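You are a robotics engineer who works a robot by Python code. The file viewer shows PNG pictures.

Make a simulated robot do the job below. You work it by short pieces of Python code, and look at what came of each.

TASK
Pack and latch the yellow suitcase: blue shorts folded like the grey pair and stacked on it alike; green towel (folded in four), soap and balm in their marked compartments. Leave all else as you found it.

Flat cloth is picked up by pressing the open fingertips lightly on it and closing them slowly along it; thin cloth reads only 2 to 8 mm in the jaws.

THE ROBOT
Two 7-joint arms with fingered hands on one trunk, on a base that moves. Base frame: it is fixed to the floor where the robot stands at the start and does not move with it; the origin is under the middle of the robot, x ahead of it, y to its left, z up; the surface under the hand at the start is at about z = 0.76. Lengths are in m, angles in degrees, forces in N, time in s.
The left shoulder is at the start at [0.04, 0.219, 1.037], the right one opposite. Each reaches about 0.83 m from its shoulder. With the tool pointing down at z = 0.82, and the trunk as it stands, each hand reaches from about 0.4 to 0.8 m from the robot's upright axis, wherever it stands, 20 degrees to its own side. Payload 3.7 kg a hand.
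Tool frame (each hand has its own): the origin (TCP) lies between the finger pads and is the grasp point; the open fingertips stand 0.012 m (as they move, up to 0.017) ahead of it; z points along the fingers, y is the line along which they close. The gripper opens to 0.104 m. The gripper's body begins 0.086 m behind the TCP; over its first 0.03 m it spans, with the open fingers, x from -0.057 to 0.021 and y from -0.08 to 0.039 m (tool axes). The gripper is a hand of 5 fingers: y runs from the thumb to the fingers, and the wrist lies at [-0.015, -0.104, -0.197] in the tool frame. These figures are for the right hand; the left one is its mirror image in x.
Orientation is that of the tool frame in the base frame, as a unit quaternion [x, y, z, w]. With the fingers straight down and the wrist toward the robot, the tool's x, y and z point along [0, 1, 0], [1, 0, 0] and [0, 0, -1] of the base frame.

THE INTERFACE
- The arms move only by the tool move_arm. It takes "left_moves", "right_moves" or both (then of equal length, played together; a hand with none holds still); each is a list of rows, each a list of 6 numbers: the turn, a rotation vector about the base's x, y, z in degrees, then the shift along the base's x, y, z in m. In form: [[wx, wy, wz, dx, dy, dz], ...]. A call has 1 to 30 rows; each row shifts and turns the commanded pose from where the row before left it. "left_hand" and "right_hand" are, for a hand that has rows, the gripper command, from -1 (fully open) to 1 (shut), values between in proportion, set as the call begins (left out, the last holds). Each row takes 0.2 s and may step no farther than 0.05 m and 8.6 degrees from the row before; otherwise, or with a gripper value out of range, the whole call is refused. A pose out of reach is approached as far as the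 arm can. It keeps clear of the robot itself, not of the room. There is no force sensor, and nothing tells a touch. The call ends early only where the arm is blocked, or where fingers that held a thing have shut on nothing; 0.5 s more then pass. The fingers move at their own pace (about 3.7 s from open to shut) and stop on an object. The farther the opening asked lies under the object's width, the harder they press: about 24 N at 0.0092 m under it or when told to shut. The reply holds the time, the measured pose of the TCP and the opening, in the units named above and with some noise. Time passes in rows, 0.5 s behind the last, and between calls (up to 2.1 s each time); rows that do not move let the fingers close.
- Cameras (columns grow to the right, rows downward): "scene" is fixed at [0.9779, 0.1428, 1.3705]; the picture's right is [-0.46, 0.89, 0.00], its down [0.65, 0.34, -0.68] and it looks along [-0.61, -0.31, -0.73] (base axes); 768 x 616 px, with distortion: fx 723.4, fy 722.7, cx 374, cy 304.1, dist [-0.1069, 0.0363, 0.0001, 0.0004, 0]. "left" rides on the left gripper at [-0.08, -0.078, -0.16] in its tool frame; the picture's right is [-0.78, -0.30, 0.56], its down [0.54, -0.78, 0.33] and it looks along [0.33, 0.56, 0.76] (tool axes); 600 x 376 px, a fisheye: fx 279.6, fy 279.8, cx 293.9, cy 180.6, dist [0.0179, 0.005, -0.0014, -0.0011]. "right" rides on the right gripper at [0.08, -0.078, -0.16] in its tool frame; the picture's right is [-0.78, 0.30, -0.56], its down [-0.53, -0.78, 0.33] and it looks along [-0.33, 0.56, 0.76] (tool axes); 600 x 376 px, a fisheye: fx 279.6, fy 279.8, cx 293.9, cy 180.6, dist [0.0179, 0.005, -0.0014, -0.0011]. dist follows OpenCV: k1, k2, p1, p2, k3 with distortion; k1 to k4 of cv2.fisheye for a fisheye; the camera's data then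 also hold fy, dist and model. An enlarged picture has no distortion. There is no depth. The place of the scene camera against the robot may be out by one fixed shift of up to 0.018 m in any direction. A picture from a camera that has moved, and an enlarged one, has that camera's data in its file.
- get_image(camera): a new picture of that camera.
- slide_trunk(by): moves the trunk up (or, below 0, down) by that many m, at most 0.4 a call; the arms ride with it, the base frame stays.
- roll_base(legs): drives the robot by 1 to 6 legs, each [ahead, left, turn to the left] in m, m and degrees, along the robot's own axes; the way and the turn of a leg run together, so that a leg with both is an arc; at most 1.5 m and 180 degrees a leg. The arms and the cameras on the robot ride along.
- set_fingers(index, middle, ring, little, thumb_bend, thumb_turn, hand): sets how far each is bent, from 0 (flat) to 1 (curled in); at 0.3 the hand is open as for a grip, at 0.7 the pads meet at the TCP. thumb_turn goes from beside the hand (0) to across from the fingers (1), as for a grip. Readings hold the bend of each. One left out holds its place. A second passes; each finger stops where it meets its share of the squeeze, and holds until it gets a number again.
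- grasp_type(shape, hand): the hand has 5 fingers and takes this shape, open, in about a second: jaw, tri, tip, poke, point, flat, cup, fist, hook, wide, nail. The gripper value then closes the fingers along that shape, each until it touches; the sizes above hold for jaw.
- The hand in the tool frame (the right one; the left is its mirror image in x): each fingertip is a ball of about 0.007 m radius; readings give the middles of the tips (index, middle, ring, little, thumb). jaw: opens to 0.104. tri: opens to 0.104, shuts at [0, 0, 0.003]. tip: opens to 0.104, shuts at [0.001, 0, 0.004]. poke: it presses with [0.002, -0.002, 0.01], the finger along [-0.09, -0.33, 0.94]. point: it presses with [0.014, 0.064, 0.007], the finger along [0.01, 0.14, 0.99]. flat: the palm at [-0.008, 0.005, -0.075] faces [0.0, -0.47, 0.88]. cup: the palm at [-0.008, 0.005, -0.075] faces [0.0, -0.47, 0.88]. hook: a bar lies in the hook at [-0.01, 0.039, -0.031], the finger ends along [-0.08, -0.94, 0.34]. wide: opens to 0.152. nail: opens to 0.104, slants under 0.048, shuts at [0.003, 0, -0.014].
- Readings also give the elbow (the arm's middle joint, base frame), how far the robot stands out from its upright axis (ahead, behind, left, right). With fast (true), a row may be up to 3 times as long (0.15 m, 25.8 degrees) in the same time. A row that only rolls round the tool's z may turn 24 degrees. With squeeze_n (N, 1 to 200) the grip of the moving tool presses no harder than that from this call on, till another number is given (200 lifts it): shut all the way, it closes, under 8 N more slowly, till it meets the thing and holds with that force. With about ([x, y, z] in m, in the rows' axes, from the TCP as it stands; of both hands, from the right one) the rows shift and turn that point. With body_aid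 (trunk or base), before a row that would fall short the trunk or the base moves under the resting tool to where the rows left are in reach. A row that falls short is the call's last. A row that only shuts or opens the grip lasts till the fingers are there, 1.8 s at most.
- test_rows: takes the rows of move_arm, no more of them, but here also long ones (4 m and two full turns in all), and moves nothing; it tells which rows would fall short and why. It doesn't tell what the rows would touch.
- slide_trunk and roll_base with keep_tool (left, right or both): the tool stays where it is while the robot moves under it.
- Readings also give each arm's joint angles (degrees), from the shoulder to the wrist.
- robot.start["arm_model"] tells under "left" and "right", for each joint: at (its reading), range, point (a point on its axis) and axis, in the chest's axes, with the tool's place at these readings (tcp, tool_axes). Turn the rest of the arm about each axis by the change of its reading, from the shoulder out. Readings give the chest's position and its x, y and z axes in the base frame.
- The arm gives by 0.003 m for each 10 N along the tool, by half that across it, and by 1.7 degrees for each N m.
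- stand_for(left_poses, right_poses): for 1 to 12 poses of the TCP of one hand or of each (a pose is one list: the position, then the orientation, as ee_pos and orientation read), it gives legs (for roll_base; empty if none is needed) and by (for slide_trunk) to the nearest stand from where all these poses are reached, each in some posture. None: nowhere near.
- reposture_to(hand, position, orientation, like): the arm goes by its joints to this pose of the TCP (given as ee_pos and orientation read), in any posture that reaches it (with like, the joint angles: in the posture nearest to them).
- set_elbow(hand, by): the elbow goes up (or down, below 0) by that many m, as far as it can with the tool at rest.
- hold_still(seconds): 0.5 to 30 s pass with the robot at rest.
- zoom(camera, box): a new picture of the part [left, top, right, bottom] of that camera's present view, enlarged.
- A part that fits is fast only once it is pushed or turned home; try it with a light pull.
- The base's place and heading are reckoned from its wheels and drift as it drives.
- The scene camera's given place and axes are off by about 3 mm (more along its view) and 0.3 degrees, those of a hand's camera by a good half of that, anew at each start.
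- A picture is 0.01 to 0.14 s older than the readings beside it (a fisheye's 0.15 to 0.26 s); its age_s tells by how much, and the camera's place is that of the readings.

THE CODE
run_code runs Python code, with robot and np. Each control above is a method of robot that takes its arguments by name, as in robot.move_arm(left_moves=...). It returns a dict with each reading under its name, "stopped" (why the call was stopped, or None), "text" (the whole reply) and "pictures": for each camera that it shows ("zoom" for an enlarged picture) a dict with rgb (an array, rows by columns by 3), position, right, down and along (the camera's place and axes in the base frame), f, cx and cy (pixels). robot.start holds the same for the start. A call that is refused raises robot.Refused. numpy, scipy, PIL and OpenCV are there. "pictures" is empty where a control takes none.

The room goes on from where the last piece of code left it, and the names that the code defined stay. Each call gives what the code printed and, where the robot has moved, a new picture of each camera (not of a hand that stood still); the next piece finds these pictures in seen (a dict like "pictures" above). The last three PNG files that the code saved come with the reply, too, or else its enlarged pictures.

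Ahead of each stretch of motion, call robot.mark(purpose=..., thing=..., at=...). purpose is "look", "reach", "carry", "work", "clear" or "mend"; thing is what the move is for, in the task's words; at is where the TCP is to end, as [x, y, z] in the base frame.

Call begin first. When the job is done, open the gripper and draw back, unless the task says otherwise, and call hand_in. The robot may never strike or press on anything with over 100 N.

Request:
begin()

```text
The code runs in /workdir/runs/start0.
time: 0.0
left_ee_pos: [0.4266, 0.1709, 0.8963]
left_orientation: [0.708, 0.706, -0.002, -0.004]
left_gripper_width: 0.1036
left_shape: jaw
left_bend: [0.3, 0.3, 0.3, 0.3, 0.3, 0.97]
left_fingertips: [[-0.0052, 0.058, 0.0036], [0.0108, 0.0588, 0.0036], [0.0279, 0.0597, -0.0012], [0.0432, 0.0565, -0.0194], [0.0001, -0.059, 0.0013]]
left_joint angles: [77.8, 51.0, -62.8, 130.9, 59.6, -98.4, 70.2]
left_elbow: [0.251, 0.454, 1.0011]
right_ee_pos: [0.4332, -0.2264, 0.8912]
right_orientation: [0.706, 0.708, -0.004, -0.001]
right_gripper_width: 0.1036
right_shape: jaw
right_bend: [0.3, 0.3, 0.3, 0.3, 0.3, 0.97]
right_fingertips: [[0.0057, 0.058, 0.0033], [-0.0111, 0.0588, 0.0046], [-0.0279, 0.0594, -0.0008], [-0.0432, 0.0572, -0.0189], [-0.0002, -0.0591, 0.0022]]
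right_joint angles: [72.1, 61.0, -57.3, 130.1, 60.8, -92.2, 60.8]
right_elbow: [0.2039, -0.488, 0.9959]
trunk travel left (down, up): [-0.274, 0.197]
robot x, y, heading: [-0.0032, -0.002, 0.1]
stands out: [0.51, 0.41, 0.53, 0.56]
chest position: [0.0013, -0.0002, 1.0368]
chest axes: [[1.0, 0.0, -0.0012], [0.0, 1.0, 0.0003], [0.0012, -0.0003, 1.0]]
at 0 s; pictures: scene, right, left
```

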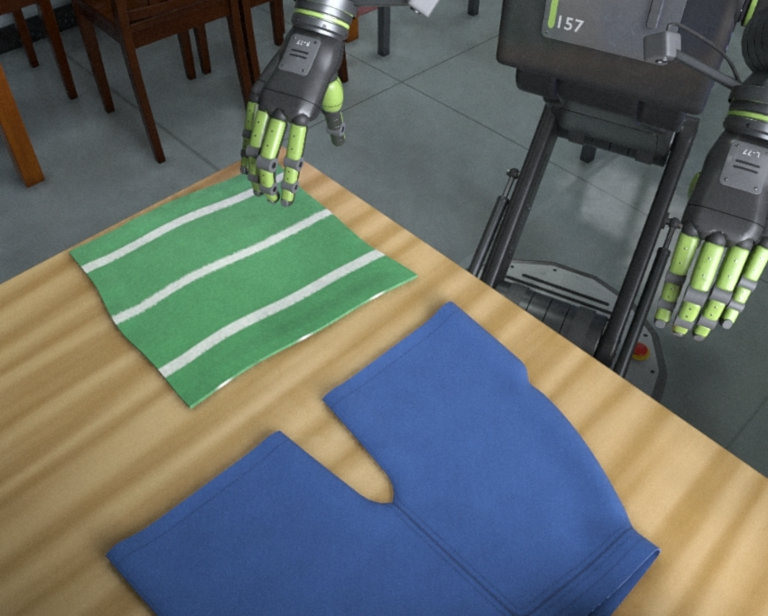

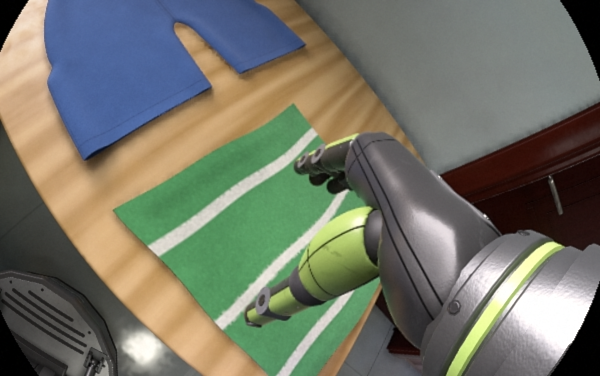

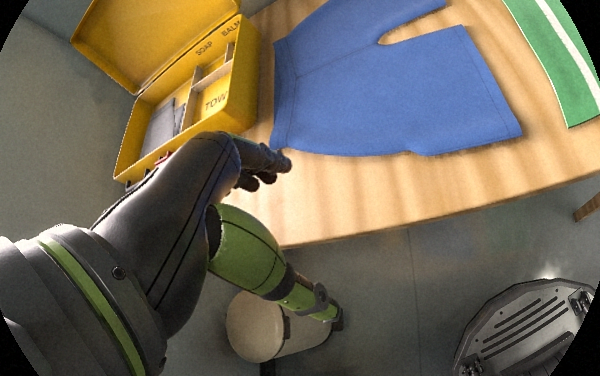

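```python
import json, os
print(robot.start.keys())
for k,v in robot.start.items():
    if k not in ('pictures','text'): print(k, v)
for c,p in robot.start['pictures'].items():
    print(c,{k:(v if k!='rgb' else v.shape) for k,v in p.items()})
print([m for m in dir(robot) if not m.startswith('_')])
z=robot.zoom(camera='left',box=[60,0,300,200])
print(z['text'])
print({k:(v if k!='rgb' else v.shape) for k,v in z['pictures']['zoom'].items()})
```

```text
dict_keys(['stopped', 'text', 'time', 'left_ee_pos', 'left_orientation', 'left_gripper_width', 'left_shape', 'left_bend', 'left_fingertips', 'left_joint angles', 'left_elbow', 'right_ee_pos', 'right_orientation', 'right_gripper_width', 'right_shape', 'right_bend', 'right_fingertips', 'right_joint angles', 'right_elbow', 'trunk travel left (down, up)', 'robot x, y, heading', 'stands out', 'chest position', 'chest axes', 'pictures', 'arm_model'])
stopped None
time 0.0
left_ee_pos [0.4266, 0.1709, 0.8963]
left_orientation [0.708, 0.706, -0.002, -0.004]
left_gripper_width 0.1036
left_shape jaw
left_bend [0.3, 0.3, 0.3, 0.3, 0.3, 0.97]
left_fingertips [[-0.0052, 0.058, 0.0036], [0.0108, 0.0588, 0.0036], [0.0279, 0.0597, -0.0012], [0.0432, 0.0565, -0.0194], [0.0001, -0.059, 0.0013]]
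left_joint angles [77.8, 51.0, -62.8, 130.9, 59.6, -98.4, 70.2]
left_elbow [0.251, 0.454, 1.0011]
right_ee_pos [0.4332, -0.2264, 0.8912]
right_orientation [0.706, 0.708, -0.004, -0.001]
right_gripper_width 0.1036
right_shape jaw
right_bend [0.3, 0.3, 0.3, 0.3, 0.3, 0.97]
right_fingertips [[0.0057, 0.058, 0.0033], [-0.0111, 0.0588, 0.0046], [-0.0279, 0.0594, -0.0008], [-0.0432, 0.0572, -0.0189], [-0.0002, -0.0591, 0.0022]]
right_joint angles [72.1, 61.0, -57.3, 130.1, 60.8, -92.2, 60.8]
right_elbow [0.2039, -0.488, 0.9959]
trunk travel left (down, up) [-0.274, 0.197]
robot x, y, heading [-0.0032, -0.002, 0.1]
stands out [0.51, 0.41, 0.53, 0.56]
chest position [0.0013, -0.0002, 1.0368]
chest axes [[1.0, 0.0, -0.0012], [0.0, 1.0, 0.0003], [0.0012, -0.0003, 1.0]]
arm_model {'left': {'at': [77.84, 50.97, -62.79, 130.93, 59.63, -98.41, 70.2], 'range': [[-66.0, 170.0], [-23.0, 147.0], [-147.0, 147.0], [2.0, 144.0], [-164.0, 164.0], [-115.0, 115.0], [-172.0, 172.0]], 'point': [[0.0388, 0.1509, 0.0006], [0.0388, 0.2194, 0.0006], [0.0974, 0.2933, -0.012], [0.2495, 0.4546, -0.0353], [0.2858, 0.3717, -0.0038], [0.3215, 0.1861, 0.059], [0.3543, 0.1862, 0.0148]], 'axis': [[0.0, -1.0, 0.0003], [0.2095, 0.0002, 0.9778], [-0.6157, -0.7768, 0.1321], [0.1611, -0.2882, -0.9439], [-0.1794, 0.9319, -0.3152], [-0.7558, -0.3357, -0.5622], [-0.5967, -0.0004, 0.8025]], 'slides': [False, False, False, False, False, False, False], 'tcp': [0.4246, 0.1714, -0.139], 'tool_axes': [[0.0024, 1.0, 0.0024], [1.0, -0.0024, -0.0064], [-0.0064, 0.0024, -1.0]]}, 'right': {'at': [72.13, 60.99, -57.26, 130.05, 60.85, -92.2, 60.76], 'range': [[-66.0, 170.0], [-23.0, 147.0], [-147.0, 147.0], [2.0, 144.0], [-164.0, 164.0], [-115.0, 115.0], [-172.0, 172.0]], 'point': [[0.0388, -0.1504, 0.0007], [0.0388, -0.2189, 0.0007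], [0.0827, -0.3021, -0.0134], [0.2026, -0.4881, -0.0405], [0.255, -0.4143, -0.0093], [0.3278, -0.2401, 0.0539], [0.3607, -0.2402, 0.0098]], 'axis': [[0.0, -1.0, 0.0003], [-0.3057, -0.0002, -0.9521], [0.4617, -0.8746, -0.148], [-0.1932, -0.262, 0.9455], [0.3656, 0.875, 0.3172], [0.701, -0.4831, 0.5246], [0.5978, -0.003, -0.8016]], 'slides': [False, False, False, False, False, False, False], 'tcp': [0.4312, -0.226, -0.144], 'tool_axes': [[-0.0032, 1.0, -0.0062], [1.0, 0.0032, -0.005], [-0.005, -0.0062, -1.0]]}}
scene {'position': array([0.9779, 0.1428, 1.3705]), 'right': array([-0.4591,  0.8884,  0.    ]), 'down': array([ 0.6487,  0.3352, -0.6832]), 'along': array([-0.6069, -0.3136, -0.7302]), 'f': 723.4, 'cx': 374.0, 'cy': 304.1, 'fy': 722.7, 'dist': array([-1.069e-01,  3.630e-02,  1.000e-04,  4.000e-04,  0.000e+00]), 'model': 'radial', 'age_s': 0.05, 'rgb': (616, 768, 3)}
right {'position': array([ 0.3566, -0.1459,  1.0503]), 'right': array([ 0.3034, -0.7721,  0.5585]), 'down': array([-0.7777, -0.5393, -0.3231]), 'along': array([ 0.5506, -0.3362, -0.7641]), 'f': 279.6, 'cx': 293.9, 'cy': 180.6, 'fy': 279.8, 'dist': array([ 0.0179,  0.005 , -0.0014, -0.0011]), 'model': 'fisheye', 'age_s': 0.185, 'rgb': (376, 600, 3)}
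left {'position': array([0.3497, 0.0916, 1.0571]), 'right': array([-0.3031, -0.7737, -0.5563]), 'down': array([-0.779 ,  0.5374, -0.3231]), 'along': array([ 0.5489,  0.3355, -0.7656]), 'f': 279.6, 'cx': 293.9, 'cy': 180.6, 'fy': 279.8, 'dist': array([ 0.0179,  0.005 , -0.0014, -0.0011]), 'model': 'fisheye', 'age_s': 0.239, 'rgb': (376, 600, 3)}
['Refused', 'start']
1.58 times; it has an f, cx and cy of its own
{'position': array([0.3497, 0.0916, 1.0571]), 'right': array([-0.3031, -0.7737, -0.5563]), 'down': array([-0.779 ,  0.5374, -0.3231]), 'along': array([ 0.5489,  0.3355, -0.7656]), 'f': 442.6, 'cx': 588.8, 'cy': 507.1, 'age_s': 0.239, 'rgb': (600, 600, 3)}
at 0 s; pictures: 002_zoom.png
```

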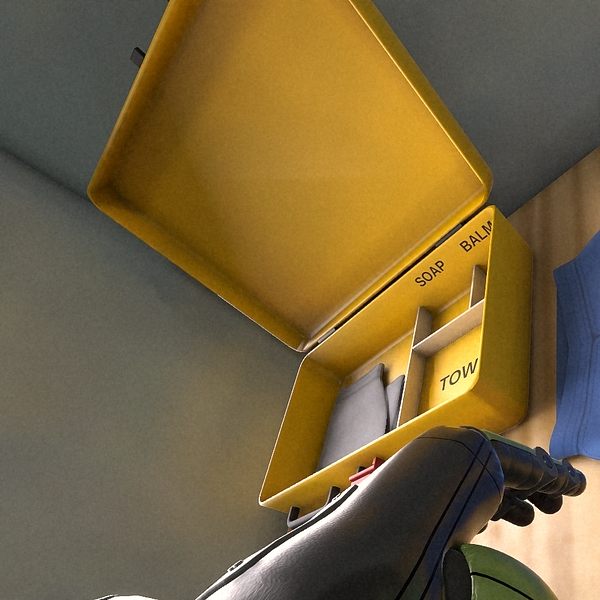

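```python
import cv2
from PIL import Image
from scipy.spatial.transform import Rotation as Rot
np.set_printoptions(precision=4,suppress=True,linewidth=160)
def camR(p): return np.array([p['right'],p['down'],p['along']],float)
def proj(p,P):
    P=np.atleast_2d(np.array(P,float)); X=(P-np.array(p['position']))@camR(p).T
    fx=p['f']; fy=p.get('fy',fx); m=p.get('model',None); d=p.get('dist',None)
    if m=='fisheye':
        r=np.hypot(X[:,0],X[:,1]); th=np.arctan2(r,X[:,2])
        td=th*(1+d[0]*th**2+d[1]*th**4+d[2]*th**6+d[3]*th**8)
        s=td/np.maximum(r,1e-9); u=X[:,0]*s; v=X[:,1]*s
        bad=th>1.5
    else:
        u=X[:,0]/X[:,2]; v=X[:,1]/X[:,2]; bad=X[:,2]<=0
        if d is not None:
            r2=u*u+v*v; k=1+d[0]*r2+d[1]*r2*r2+d[4]*r2**3; bad=bad|(r2>1.2)
            u,v=u*k+2*d[2]*u*v+d[3]*(r2+2*u*u), v*k+d[2]*(r2+2*v*v)+2*d[3]*u*v
    o=np.c_[u*fx+p['cx'],v*fy+p['cy']]; o[bad]=-1e4
    return o
def ray(p,uv):
    fx=p['f']; fy=p.get('fy',fx); m=p.get('model',None); d=p.get('dist',None)
    a=(uv[0]-p['cx'])/fx; b=(uv[1]-p['cy'])/fy
    if m=='fisheye':
        td=np.hypot(a,b); th=td
        for i in range(20): th=td/(1+d[0]*th**2+d[1]*th**4+d[2]*th**6+d[3]*th**8)
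        v=np.array([a/max(td,1e-9)*np.sin(th),b/max(td,1e-9)*np.sin(th),np.cos(th)])
    else:
        u,w=a,b
        if d is not None:
            for i in range(30):
                r2=u*u+w*w; k=1+d[0]*r2+d[1]*r2*r2+d[4]*r2**3
                u,w=(a-2*d[2]*u*w-d[3]*(r2+2*u*u))/k,(b-d[2]*(r2+2*w*w)-2*d[3]*u*w)/k
        v=np.array([u,w,1.])
    v=camR(p).T@v
    return v/np.linalg.norm(v)
def onz(p,uv,z):
    r=ray(p,uv); o=np.array(p['position']); return o+r*(z-o[2])/r[2]
def tri(obs):
    A=np.zeros((3,3)); b=np.zeros(3)
    for p,uv in obs:
        r=ray(p,uv); M=np.eye(3)-np.outer(r,r); A+=M; b+=M@np.array(p['position'])
    X=np.linalg.solve(A,b)
    res=[np.linalg.norm(np.cross(X-np.array(p['position']),ray(p,uv))) for p,uv in obs]
    return X,np.round(res,4)
def top(p,x0,x1,y0,y1,z,s=1000,grid=0.05,name=None):
    # up = +x, left = +y
    H=int((x1-x0)*s); W=int((y1-y0)*s)
    xs=x1-(np.arange(H))/s; ys=y1-(np.arange(W))/s
    X,Y=np.meshgrid(xs,ys,indexing='ij')
    uv=proj(p,np.c_[X.ravel(),Y.ravel(),np.full(X.size,z)]).astype(np.float32)
    im=cv2.remap(np.ascontiguousarray(p['rgb']),uv[:,0].reshape(H,W),uv[:,1].reshape(H,W),cv2.INTER_CUBIC)
    if grid:
        ov=im.copy()
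        for g in np.arange(np.ceil(x0/grid)*grid,x1,grid):
            r=int(round((x1-g)*s)); cv2.line(ov,(0,r),(W,r),(255,255,255),1)
        for g in np.arange(np.ceil(y0/grid)*grid,y1,grid):
            c=int(round((y1-g)*s)); cv2.line(ov,(c,0),(c,H),(255,255,255),1)
        im=cv2.addWeighted(ov,0.3,im,0.7,0)
        for g in np.arange(np.ceil(x0/grid)*grid,x1,grid):
            r=int(round((x1-g)*s)); cv2.putText(im,'%.2f'%g,(2,r-2),0,0.38,(255,0,0),1)
        for g in np.arange(np.ceil(y0/grid)*grid,y1,grid):
            c=int(round((y1-g)*s)); cv2.putText(im,'%.2f'%g,(c+2,12),0,0.38,(255,0,0),1)
    if name: Image.fromarray(im).save(name)
    return im
S0=robot.start['pictures']
top(S0['scene'],0.3,1.1,-0.55,0.6,0.76,name='a.png')
top(S0['left'],0.3,1.2,-0.3,1.1,0.76,s=800,name='b.png')
top(S0['right'],0.3,1.2,-0.6,0.6,0.76,s=900,name='c.png')
```

```text
at 0 s; pictures: a.png, b.png, c.png
```

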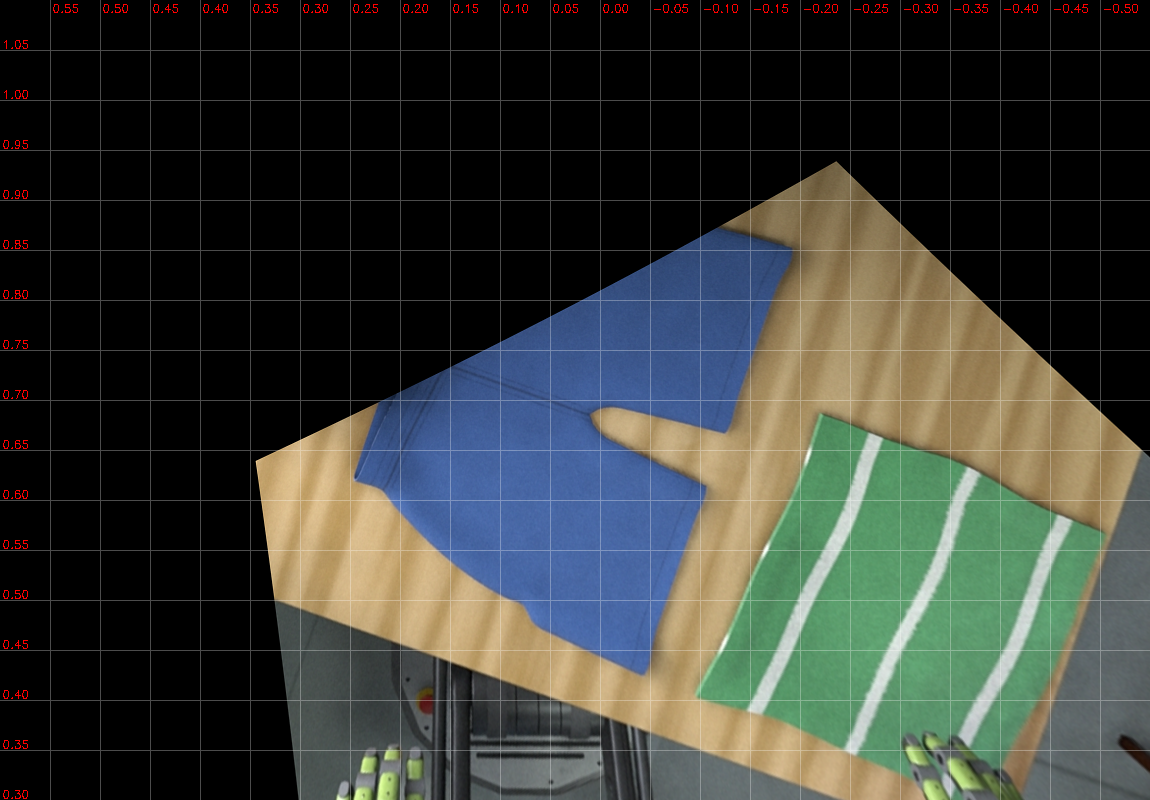

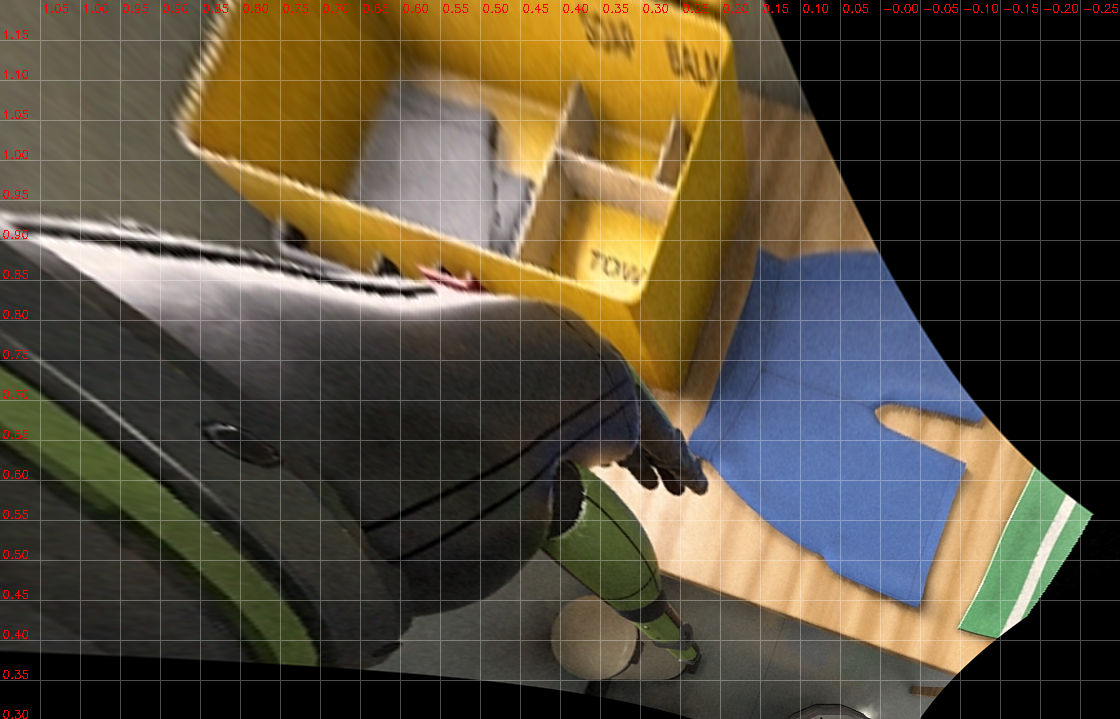

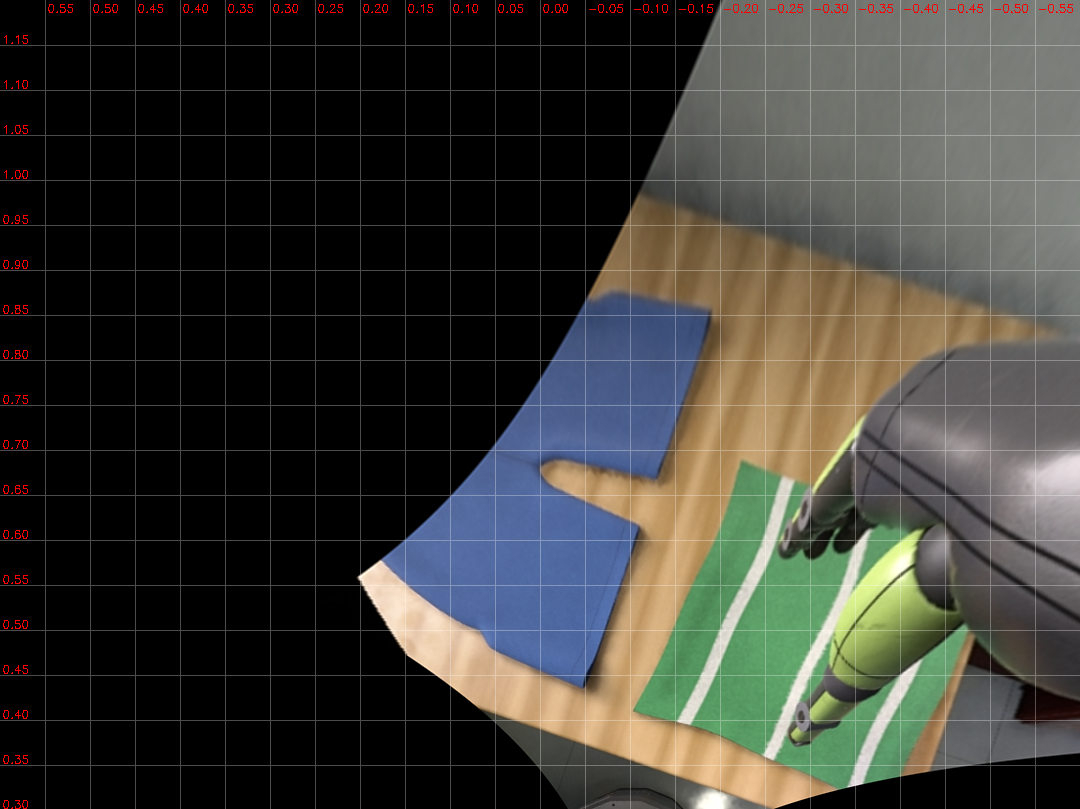

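```python
z1=robot.zoom(camera='left',box=[125,85,205,165])['pictures']['zoom']
z2=robot.zoom(camera='left',box=[100,120,200,220])['pictures']['zoom']
z3=robot.zoom(camera='scene',box=[440,380,768,616])['pictures']['zoom']
```

```text
at 0 s; pictures: 003_zoom.png, 004_zoom.png, 005_zoom.png
```

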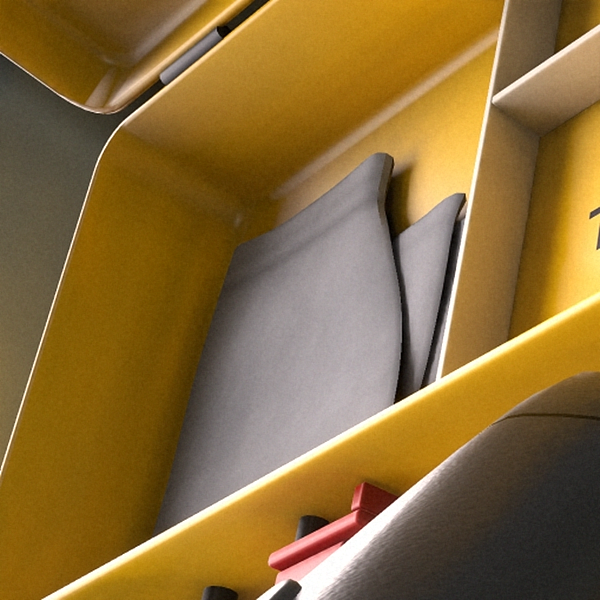

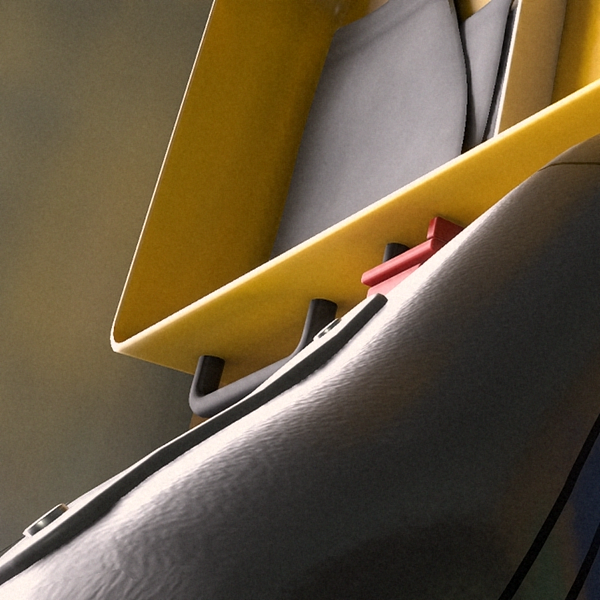

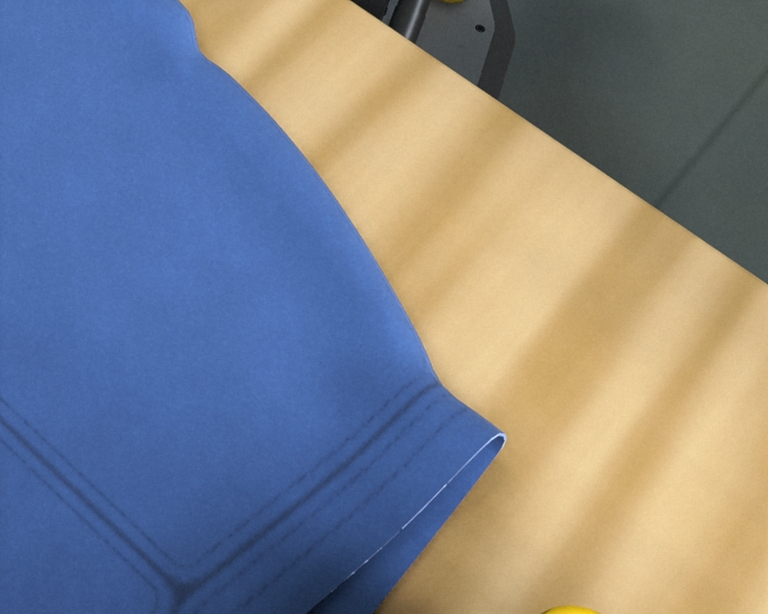

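```python
sc=S0['scene']
e=[onz(sc,uv,0.76) for uv in [(300,156),(470,273),(620,376),(767,475)]]
print(np.array(e))
d=e[-1]-e[1]; print(np.degrees(np.arctan2(d[0],d[1])))
za=robot.zoom(camera='scene',box=[440,0,768,420])['pictures']['zoom']
zb=robot.zoom(camera='right',box=[0,216,160,376])['pictures']['zoom']
zc=robot.zoom(camera='left',box=[420,160,600,376])['pictures']['zoom']
```

```text
[[ 0.2597 -0.3483  0.76  ]
 [ 0.3716 -0.0401  0.76  ]
 [ 0.4433  0.1628  0.76  ]
 [ 0.4975  0.3253  0.76  ]]
19.006616564660348
at 0 s; pictures: 006_zoom.png, 007_zoom.png, 008_zoom.png
```

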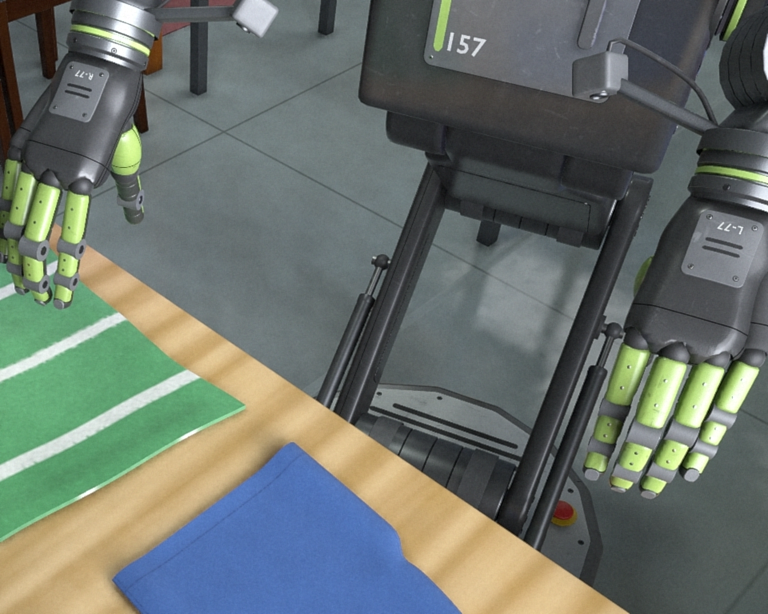

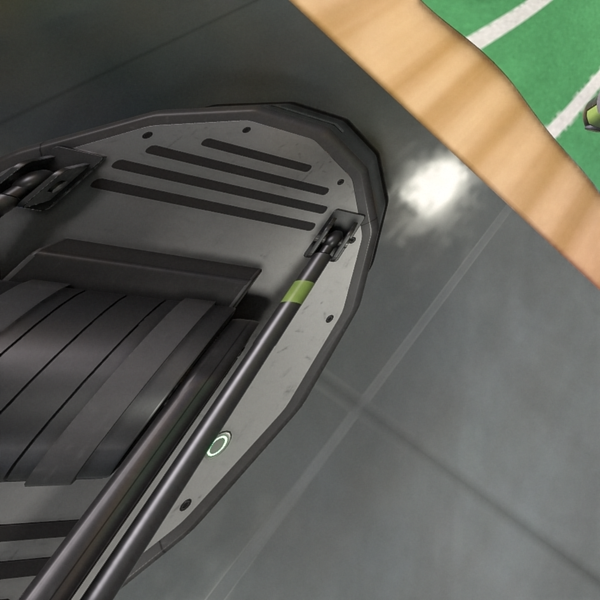

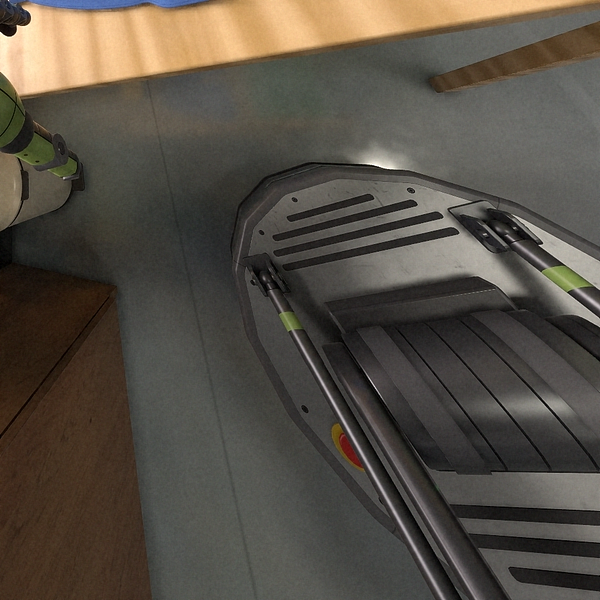

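```python
top(S0['left'],-0.8,1.0,-0.8,1.6,0.0,s=450,grid=0.2,name='a.png')
top(S0['right'],-0.8,1.0,-1.6,0.8,0.0,s=450,grid=0.2,name='b.png')
zc2=robot.zoom(camera='left',box=[200,200,500,376])['pictures']['zoom']
Image.fromarray(zc2['rgb']).save('c.png')
for uv in [(110,290),(150,598),(0,265),(0,440),(440,85)]:
    print(uv,[onz(zc,uv,z) for z in (0,0.4,0.76)])
```

```text
(110, 290) [array([0.096 , 0.6288, 0.    ]), array([0.192 , 0.4255, 0.4   ]), array([0.2784, 0.2426, 0.76  ])]
(150, 598) [array([-0.4266,  0.7992,  0.    ]), array([-0.1328,  0.5315,  0.4   ]), array([0.1315, 0.2905, 0.76  ])]
(0, 265) [array([0.2433, 1.0638, 0.    ]), array([0.2836, 0.6959, 0.4   ]), array([0.3198, 0.3648, 0.76  ])]
(0, 440) [array([-0.1933,  1.2043,  0.    ]), array([0.0121, 0.7833, 0.4   ]), array([0.1971, 0.4043, 0.76  ])]
(440, 85) [array([ 0.304 , -0.3781,  0.    ]), array([ 0.3213, -0.2004,  0.4   ]), array([ 0.3369, -0.0404,  0.76  ])]
at 0 s; pictures: a.png, b.png, c.png
```

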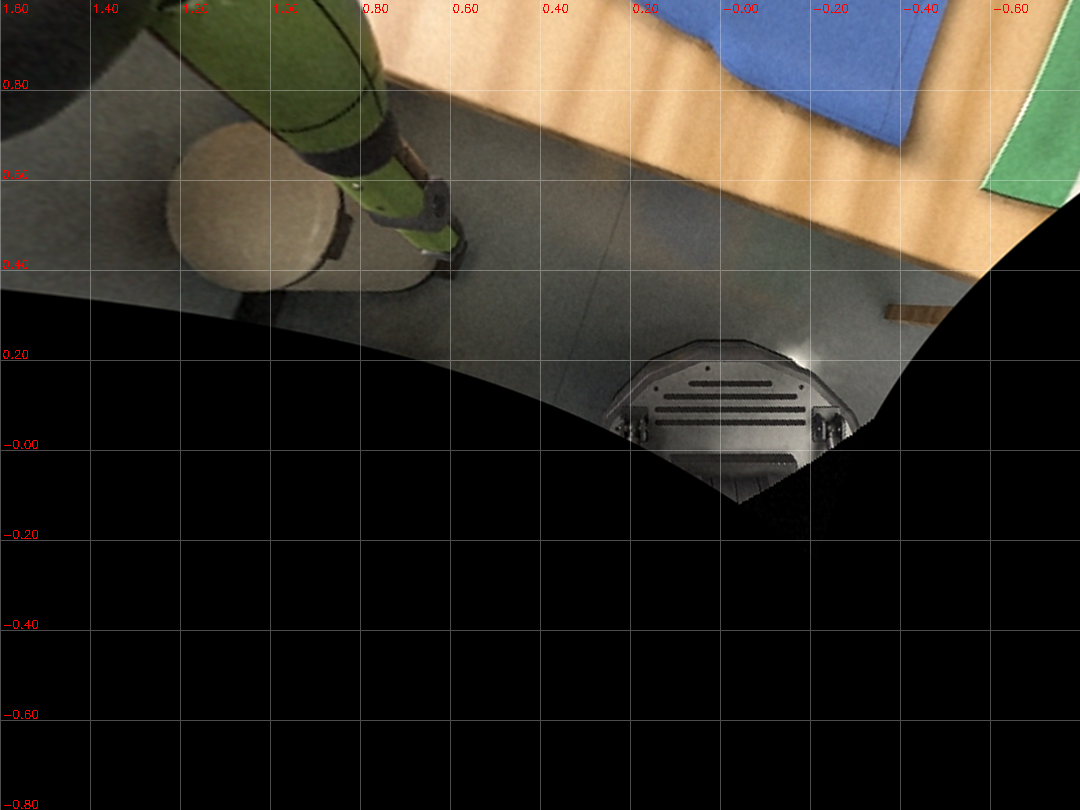

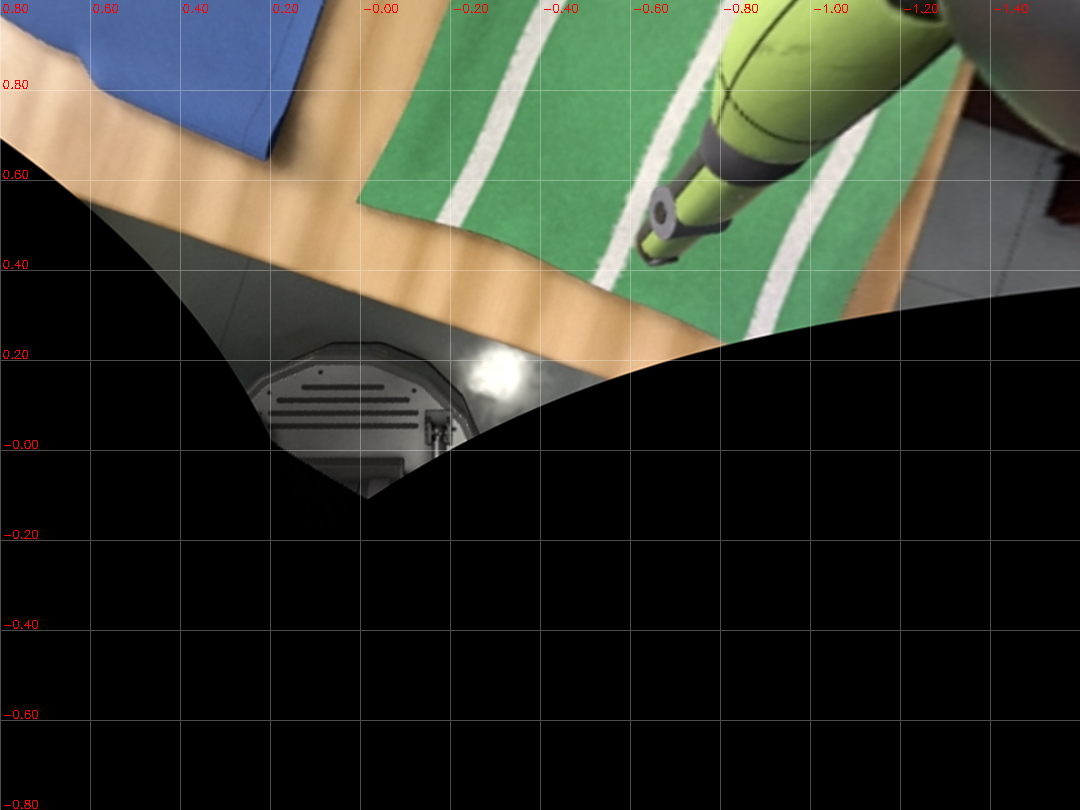

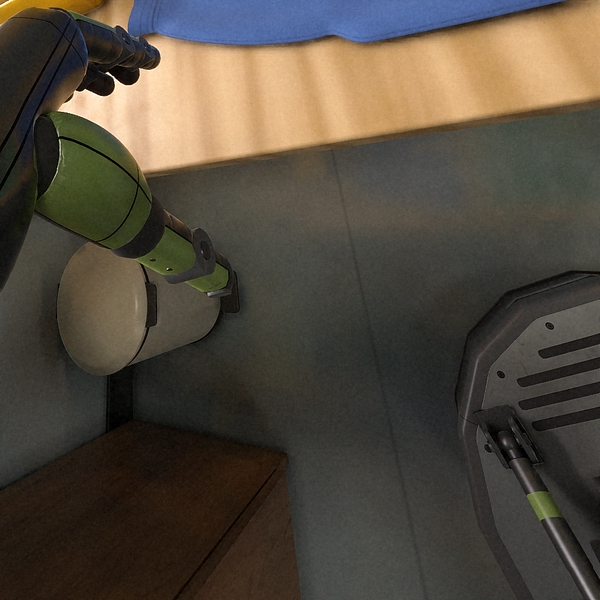

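```python
TH=np.radians(-19.2)
RT=Rot.from_euler('z',TH).as_matrix()   # table axes in base
def T2B(p): return RT@np.array(p,float)
def B2T(p): return RT.T@np.array(p,float)
def camT(p):
    q=dict(p)
    for k in ('position','right','down','along'): q[k]=RT.T@np.array(p[k],float)
    return q
zl=robot.zoom(camera='left',box=[360,0,600,160])['pictures']['zoom']
zr=robot.zoom(camera='right',box=[60,0,320,240])['pictures']['zoom']
zs=robot.zoom(camera='scene',box=[250,230,560,520])['pictures']['zoom']
# chest corner estimate by symmetry
r1=ray(za,(362,100)); r2=ray(za,(660,170)); o=np.array(za['position'])
A=np.array([[r1[0],-r2[0]],[r1[2],-r2[2]],[r1[1],r2[1]]]); b=np.array([0,0,-2*o[1]])
t=np.linalg.lstsq(A,b,rcond=None)[0]; print(o+r1*t[0],o+r2*t[1])
```

```text
[-0.0128 -0.1544  0.8294] [-0.0137  0.1545  0.831 ]
at 0 s; pictures: 010_zoom.png, 011_zoom.png, 012_zoom.png
```

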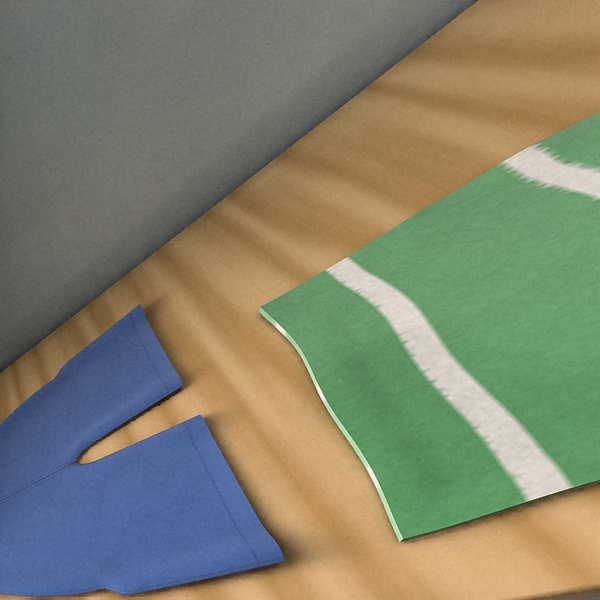

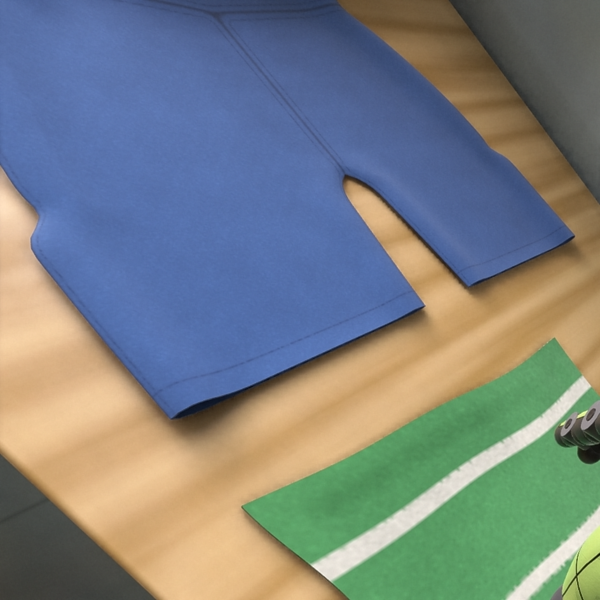

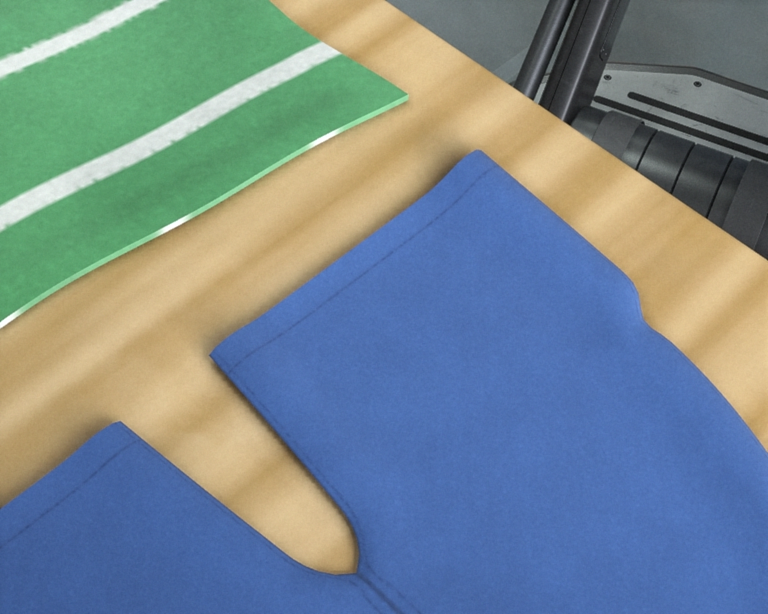

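```python
pts={'towelNL':[(zl,(401,539)),(zr,(242,506)),(zs,(408,95))],
'towelFL':[(zl,(260,308)),(zr,(555,338)),(sc,(191,405))],
'hemNout':[(zl,(283,561)),(zr,(172,417)),(zs,(478,150))],
'hemNin':[(zl,(201,415)),(zr,(425,306)),(zs,(210,355))],
'hemFin':[(zl,(183,386)),(zr,(468,286)),(zs,(120,422))],
'hemFout':[(zl,(139,304)),(zr,(574,236)),(sc,(107,553))],
'crotch':[(zl,(76,462)),(zr,(345,175)),(zs,(357,573))]}
for k,o in pts.items():
    a,ra=tri(o[:2]); b,rb=tri(o)
    print(k,B2T(a),ra,B2T(b),rb, 'scene off',B2T(onz(o[2][0],o[2][1],a[2])-a))
top(camT(sc),0.3,1.0,-0.4,0.6,0.765,name='a.png')
top(camT(S0['left']),0.3,1.1,-0.1,1.1,0.765,s=900,name='b.png')
```

```text
towelNL [0.4254 0.0397 0.7523] [0.0023 0.0023] [0.4205 0.0428 0.7629] [0.0042 0.0062 0.0055] scene off [-0.0184 -0.0021  0.    ]
towelFL [0.7372 0.0148 0.7499] [0.0005 0.0005] [0.721  0.0174 0.762 ] [0.0044 0.0042 0.002 ] scene off [-0.0213 -0.0065  0.    ]
hemNout [0.4303 0.1008 0.7571] [0.002 0.002] [0.4257 0.1019 0.7662] [0.0035 0.0056 0.005 ] scene off [-0.0167 -0.0026  0.    ]
hemNin [0.6249 0.1005 0.7534] [0.0009 0.0009] [0.6171 0.1011 0.7604] [0.0022 0.0041 0.0031] scene off [-0.0132 -0.0014  0.    ]
hemFin [0.6822 0.1016 0.7522] [0.0009 0.0009] [0.6728 0.1017 0.7597] [0.0026 0.0037 0.0023] scene off [-0.0139 -0.0032  0.    ]
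hemFout [0.8756 0.1023 0.7576] [0.0012 0.0012] [0.8664 0.1016 0.7628] [0.0026 0.0019 0.0011] scene off [-0.0099 -0.0049  0.    ]
crotch [0.6519 0.2319 0.7515] [0.0018 0.0018] [0.6455 0.2315 0.7562] [0.0024 0.0043 0.0045] scene off [-0.0112  0.0012  0.    ]
at 0 s; pictures: a.png, b.png
```

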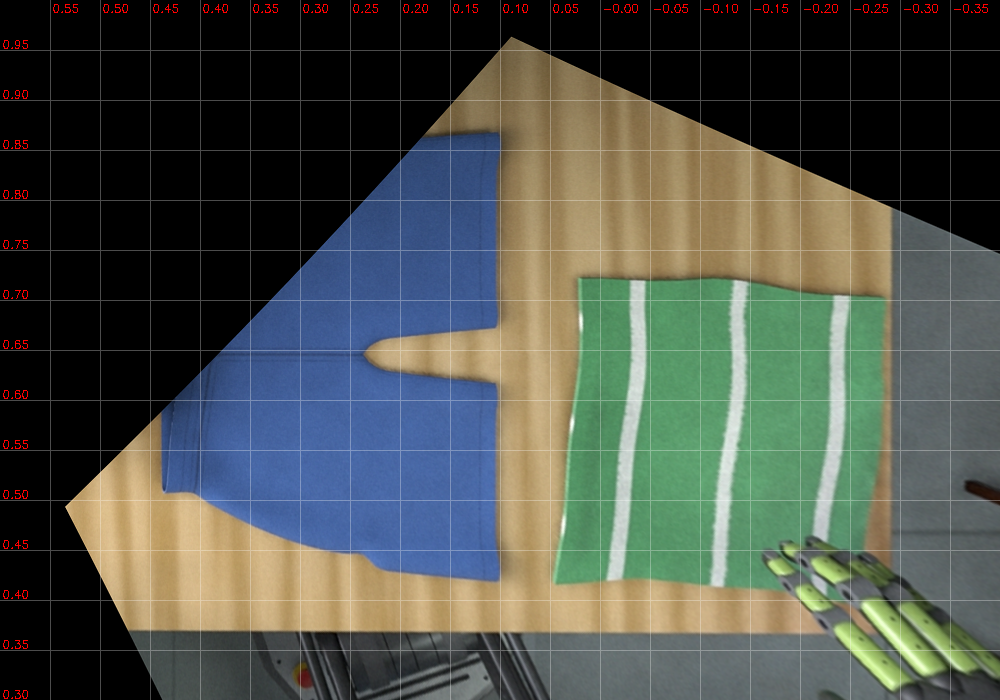

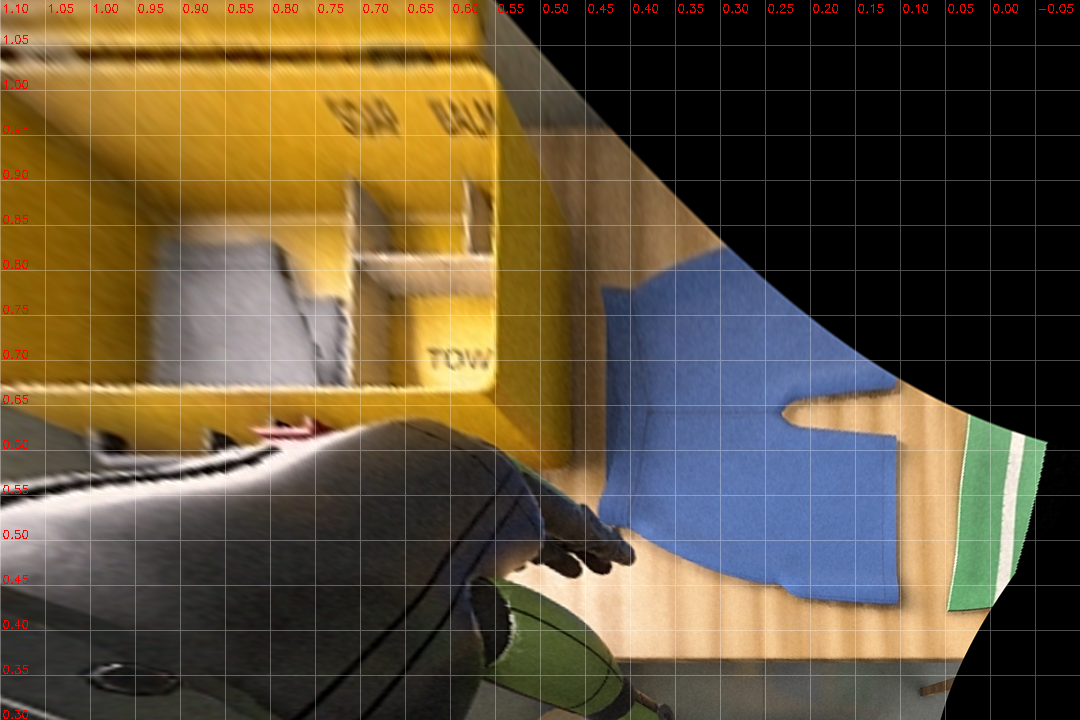

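```python
from scipy.optimize import least_squares
AM=robot.start['arm_model']
def fk(side,q):
    m=AM[side]; R=np.eye(3); t=np.zeros(3); P=[]
    for i in range(7):
        a=np.array(m['axis'][i]); a=a/np.linalg.norm(a); p=np.array(m['point'][i])
        P.append(R@p+t)
        Ri=Rot.from_rotvec(a*np.radians(q[i]-m['at'][i])).as_matrix()
        t=t+R@(p-Ri@p); R=R@Ri
    return R@np.array(m['tcp'])+t, R@np.array(m['tool_axes']).T, np.array(P)
RD=np.array([[0,1,0],[1,0,0],[0,0,-1.]])
def ori(yaw=0,pitch=0,roll=0):
    # pitch>0: fingers lean ahead (along tool y); roll>0: fingers lean to the left; yaw about vertical
    return Rot.from_euler('z',yaw,degrees=True).as_matrix()@Rot.from_euler('y',-pitch,degrees=True).as_matrix()@Rot.from_euler('x',roll,degrees=True).as_matrix()@RD
def ik(side,p,R,q0=None,w=0.0003):
    m=AM[side]; rg=np.array(m['range']); q0=np.array(m['at'] if q0 is None else q0,float)
    def f(q):
        t,Rq,_=fk(side,q)
        return np.r_[(t-p)*10,Rot.from_matrix(Rq@R.T).as_rotvec()*2,w*(q-q0)/10]
    s=least_squares(f,np.clip(q0,rg[:,0]+3,rg[:,1]-3),bounds=(rg[:,0]+2,rg[:,1]-2))
    return s.x,np.linalg.norm(s.fun[:3])/10,np.degrees(np.linalg.norm(s.fun[3:6])/2)
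for zc_ in (1.037,):
  for pitch in (0,20):
    for x in (0.28,0.32,0.36,0.42,0.66,0.72,0.75,0.78):
        q,e,er=ik('right',np.array([x,-0.14,0.77-zc_]),ori(0,pitch))
        print(zc_,pitch,x,np.round(q),round(e,4),round(er,1),fk('right',q)[2][3])
```

```text
1.037 0 0.28 [  57.   38.  -75.  142.   39. -113.   88.] 0.0395 10.7 [ 0.2603 -0.3991 -0.1388]
1.037 0 0.32 [  38.   37.  -54.  142.   27. -113.   69.] 0.0215 5.4 [ 0.2095 -0.3983 -0.1985]
1.037 0 0.36 [  48.   46.  -65.  142.   29. -101.   77.] 0.0005 0.1 [ 0.2184 -0.435  -0.1477]
1.037 0 0.42 [ 59.  46. -71. 130.  35. -91.  75.] 0.0 0.0 [ 0.2411 -0.4352 -0.1145]
1.037 0 0.66 [ 72.  24. -70.  69.  45. -67.  45.] 0.0 0.0 [ 0.3225 -0.3324 -0.0867]
1.037 0 0.72 [ 76.  12. -69.  42.  50. -58.  31.] 0.0 0.0 [ 0.3451 -0.2687 -0.068 ]
1.037 0 0.75 [ 82.  -3. -73.   8.  64. -48.  13.] 0.0016 0.4 [ 0.3527 -0.1858 -0.0363]
1.037 0 0.78 [ 82.  -2. -86.   8.  76. -42.  14.] 0.0185 4.5 [ 0.3525 -0.1873 -0.0395]
1.037 20 0.28 [-51. -21. -30. 142. -55. -34.  15.] 0.0516 13.0 [-0.1786 -0.096  -0.1958]
1.037 20 0.32 [-31. -21. -25. 142. -40. -56.   1.] 0.0456 8.4 [-0.0954 -0.0975 -0.2605]
1.037 20 0.36 [-17. -21. -15. 142. -25. -70.  -8.] 0.0278 3.3 [-0.0279 -0.1006 -0.2866]
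1.037 20 0.42 [ 49.  49. -77. 139.   2. -90.  81.] 0.0 0.0 [ 0.2115 -0.4442 -0.1423]
1.037 20 0.66 [ 63.  31. -71.  86.  18. -59.  64.] 0.0 0.0 [ 0.2924 -0.3677 -0.1199]
1.037 20 0.72 [ 68.  23. -72.  66.  23. -49.  57.] 0.0 0.0 [ 0.3173 -0.3276 -0.107 ]
1.037 20 0.75 [ 70.  18. -73.  54.  27. -44.  53.] 0.0 0.0 [ 0.3301 -0.2999 -0.0973]
1.037 20 0.78 [ 73.  11. -74.  37.  33. -36.  45.] 0.0 0.0 [ 0.3425 -0.2599 -0.0836]
at 0 s; pictures: none, as the robot has not moved
```

```python
LAST=robot.start
def upd(r):
    global LAST
    LAST=r
    if r.get('stopped'): print('STOPPED:',r['stopped'])
    return r
def pose(side,r=None):
    r=r or LAST
    return RT.T@np.array(r[side+'_ee_pos']), RT.T@Rot.from_quat(r[side+'_orientation']).as_matrix()
def basepose(r=None):
    r=r or LAST; x,y,h=r['robot x, y, heading']; p=B2T([x,y,0]); return np.array([p[0],p[1],h-np.degrees(TH)])
def leg_to(u,v,h=0):
    b=basepose(); d=np.array([u-b[0],v-b[1]]); c,s=np.cos(np.radians(b[2])),np.sin(np.radians(b[2]))
    d=np.array([c*d[0]+s*d[1],-s*d[0]+c*d[1]]); t=np.radians(h-b[2])
    if abs(t)>1e-3:
        V=np.array([[np.sin(t),-(1-np.cos(t))],[1-np.cos(t),np.sin(t)]])/t; d=np.linalg.solve(V,d)
    return [float(d[0]),float(d[1]),float(h-b[2])]
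def ypr(R):
    e=Rot.from_matrix(R@RD.T).as_euler('ZYX',degrees=True); return np.array([e[0],-e[1],e[2]])
def tips(side,r=None):
    r=r or LAST; p,R=pose(side,r); return np.array(r[side+'_fingertips'])@R.T+p
def show(r=None):
    r=r or LAST
    print('t',r['time'],'base',basepose(r),'chest z',r['chest position'][2])
    for s in ('left','right'):
        p,R=pose(s,r); print(s,p,np.round(ypr(R),1),'w',r[s+'_gripper_width'],'bend',r[s+'_bend'],'q',r[s+'_joint angles'],'elb',B2T(r[s+'_elbow']))
print(leg_to(0.14,0.27))
robot.mark(purpose='reach',thing='blue shorts',at=list(T2B([0.57,0.44,0.896])))
r=upd(robot.roll_base(legs=[leg_to(0.14,0.27)])); print(r['text']); show()
```

```text
[0.18698549261534933, 0.24637781707245263, -19.3]
time: 2.5
left_ee_pos: [0.6814, 0.2227, 0.8958]
left_orientation: [0.82, 0.572, -0.002, -0.005]
left_gripper_width: 0.1036
left_shape: jaw
left_bend: [0.3, 0.3, 0.3, 0.3, 0.3, 0.97]
left_fingertips: [[-0.0052, 0.058, 0.0036], [0.0108, 0.0588, 0.0036], [0.0279, 0.0597, -0.0012], [0.0432, 0.0565, -0.0194], [0.0001, -0.059, 0.0013]]
left_joint angles: [77.8, 51.0, -62.8, 130.9, 59.7, -98.4, 70.1]
left_elbow: [0.6129, 0.5489, 1.0009]
right_ee_pos: [0.5507, -0.1528, 0.8906]
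right_orientation: [0.819, 0.574, -0.005, -0.002]
right_gripper_width: 0.1036
right_shape: jaw
right_bend: [0.3, 0.3, 0.3, 0.3, 0.3, 0.97]
right_fingertips: [[0.0057, 0.058, 0.0033], [-0.0111, 0.0588, 0.0046], [-0.0279, 0.0594, -0.0008], [-0.0432, 0.0572, -0.0189], [-0.0002, -0.0591, 0.0022]]
right_joint angles: [72.1, 60.9, -57.3, 130.0, 60.9, -92.2, 60.8]
right_elbow: [0.245, -0.32, 0.9962]
trunk travel left (down, up): [-0.274, 0.197]
robot x, y, heading: [0.2216, 0.2076, -19.9]
stands out: [0.51, 0.41, 0.53, 0.56]
chest position: [0.2229, 0.2079, 1.0365]
chest axes: [[0.9391, -0.3435, -0.0016], [0.3435, 0.9391, -0.0001], [0.0015, -0.0004, 1.0]]
t 2.5 base [ 0.141   0.2689 -0.7   ] chest z 1.0365
left [0.5703 0.4344 0.8958] [-1.  -0.6  0.1] w 0.1036 bend [0.3, 0.3, 0.3, 0.3, 0.3, 0.97] q [77.8, 51.0, -62.8, 130.9, 59.7, -98.4, 70.1] elb [0.3983 0.7199 1.0009]
right [0.5703 0.0368 0.8906] [-0.8 -0.5 -0.3] w 0.1036 bend [0.3, 0.3, 0.3, 0.3, 0.3, 0.97] q [72.1, 60.9, -57.3, 130.0, 60.9, -92.2, 60.8] elb [ 0.3366 -0.2216  0.9962]
at 2 s; pictures: scene, right, left
```

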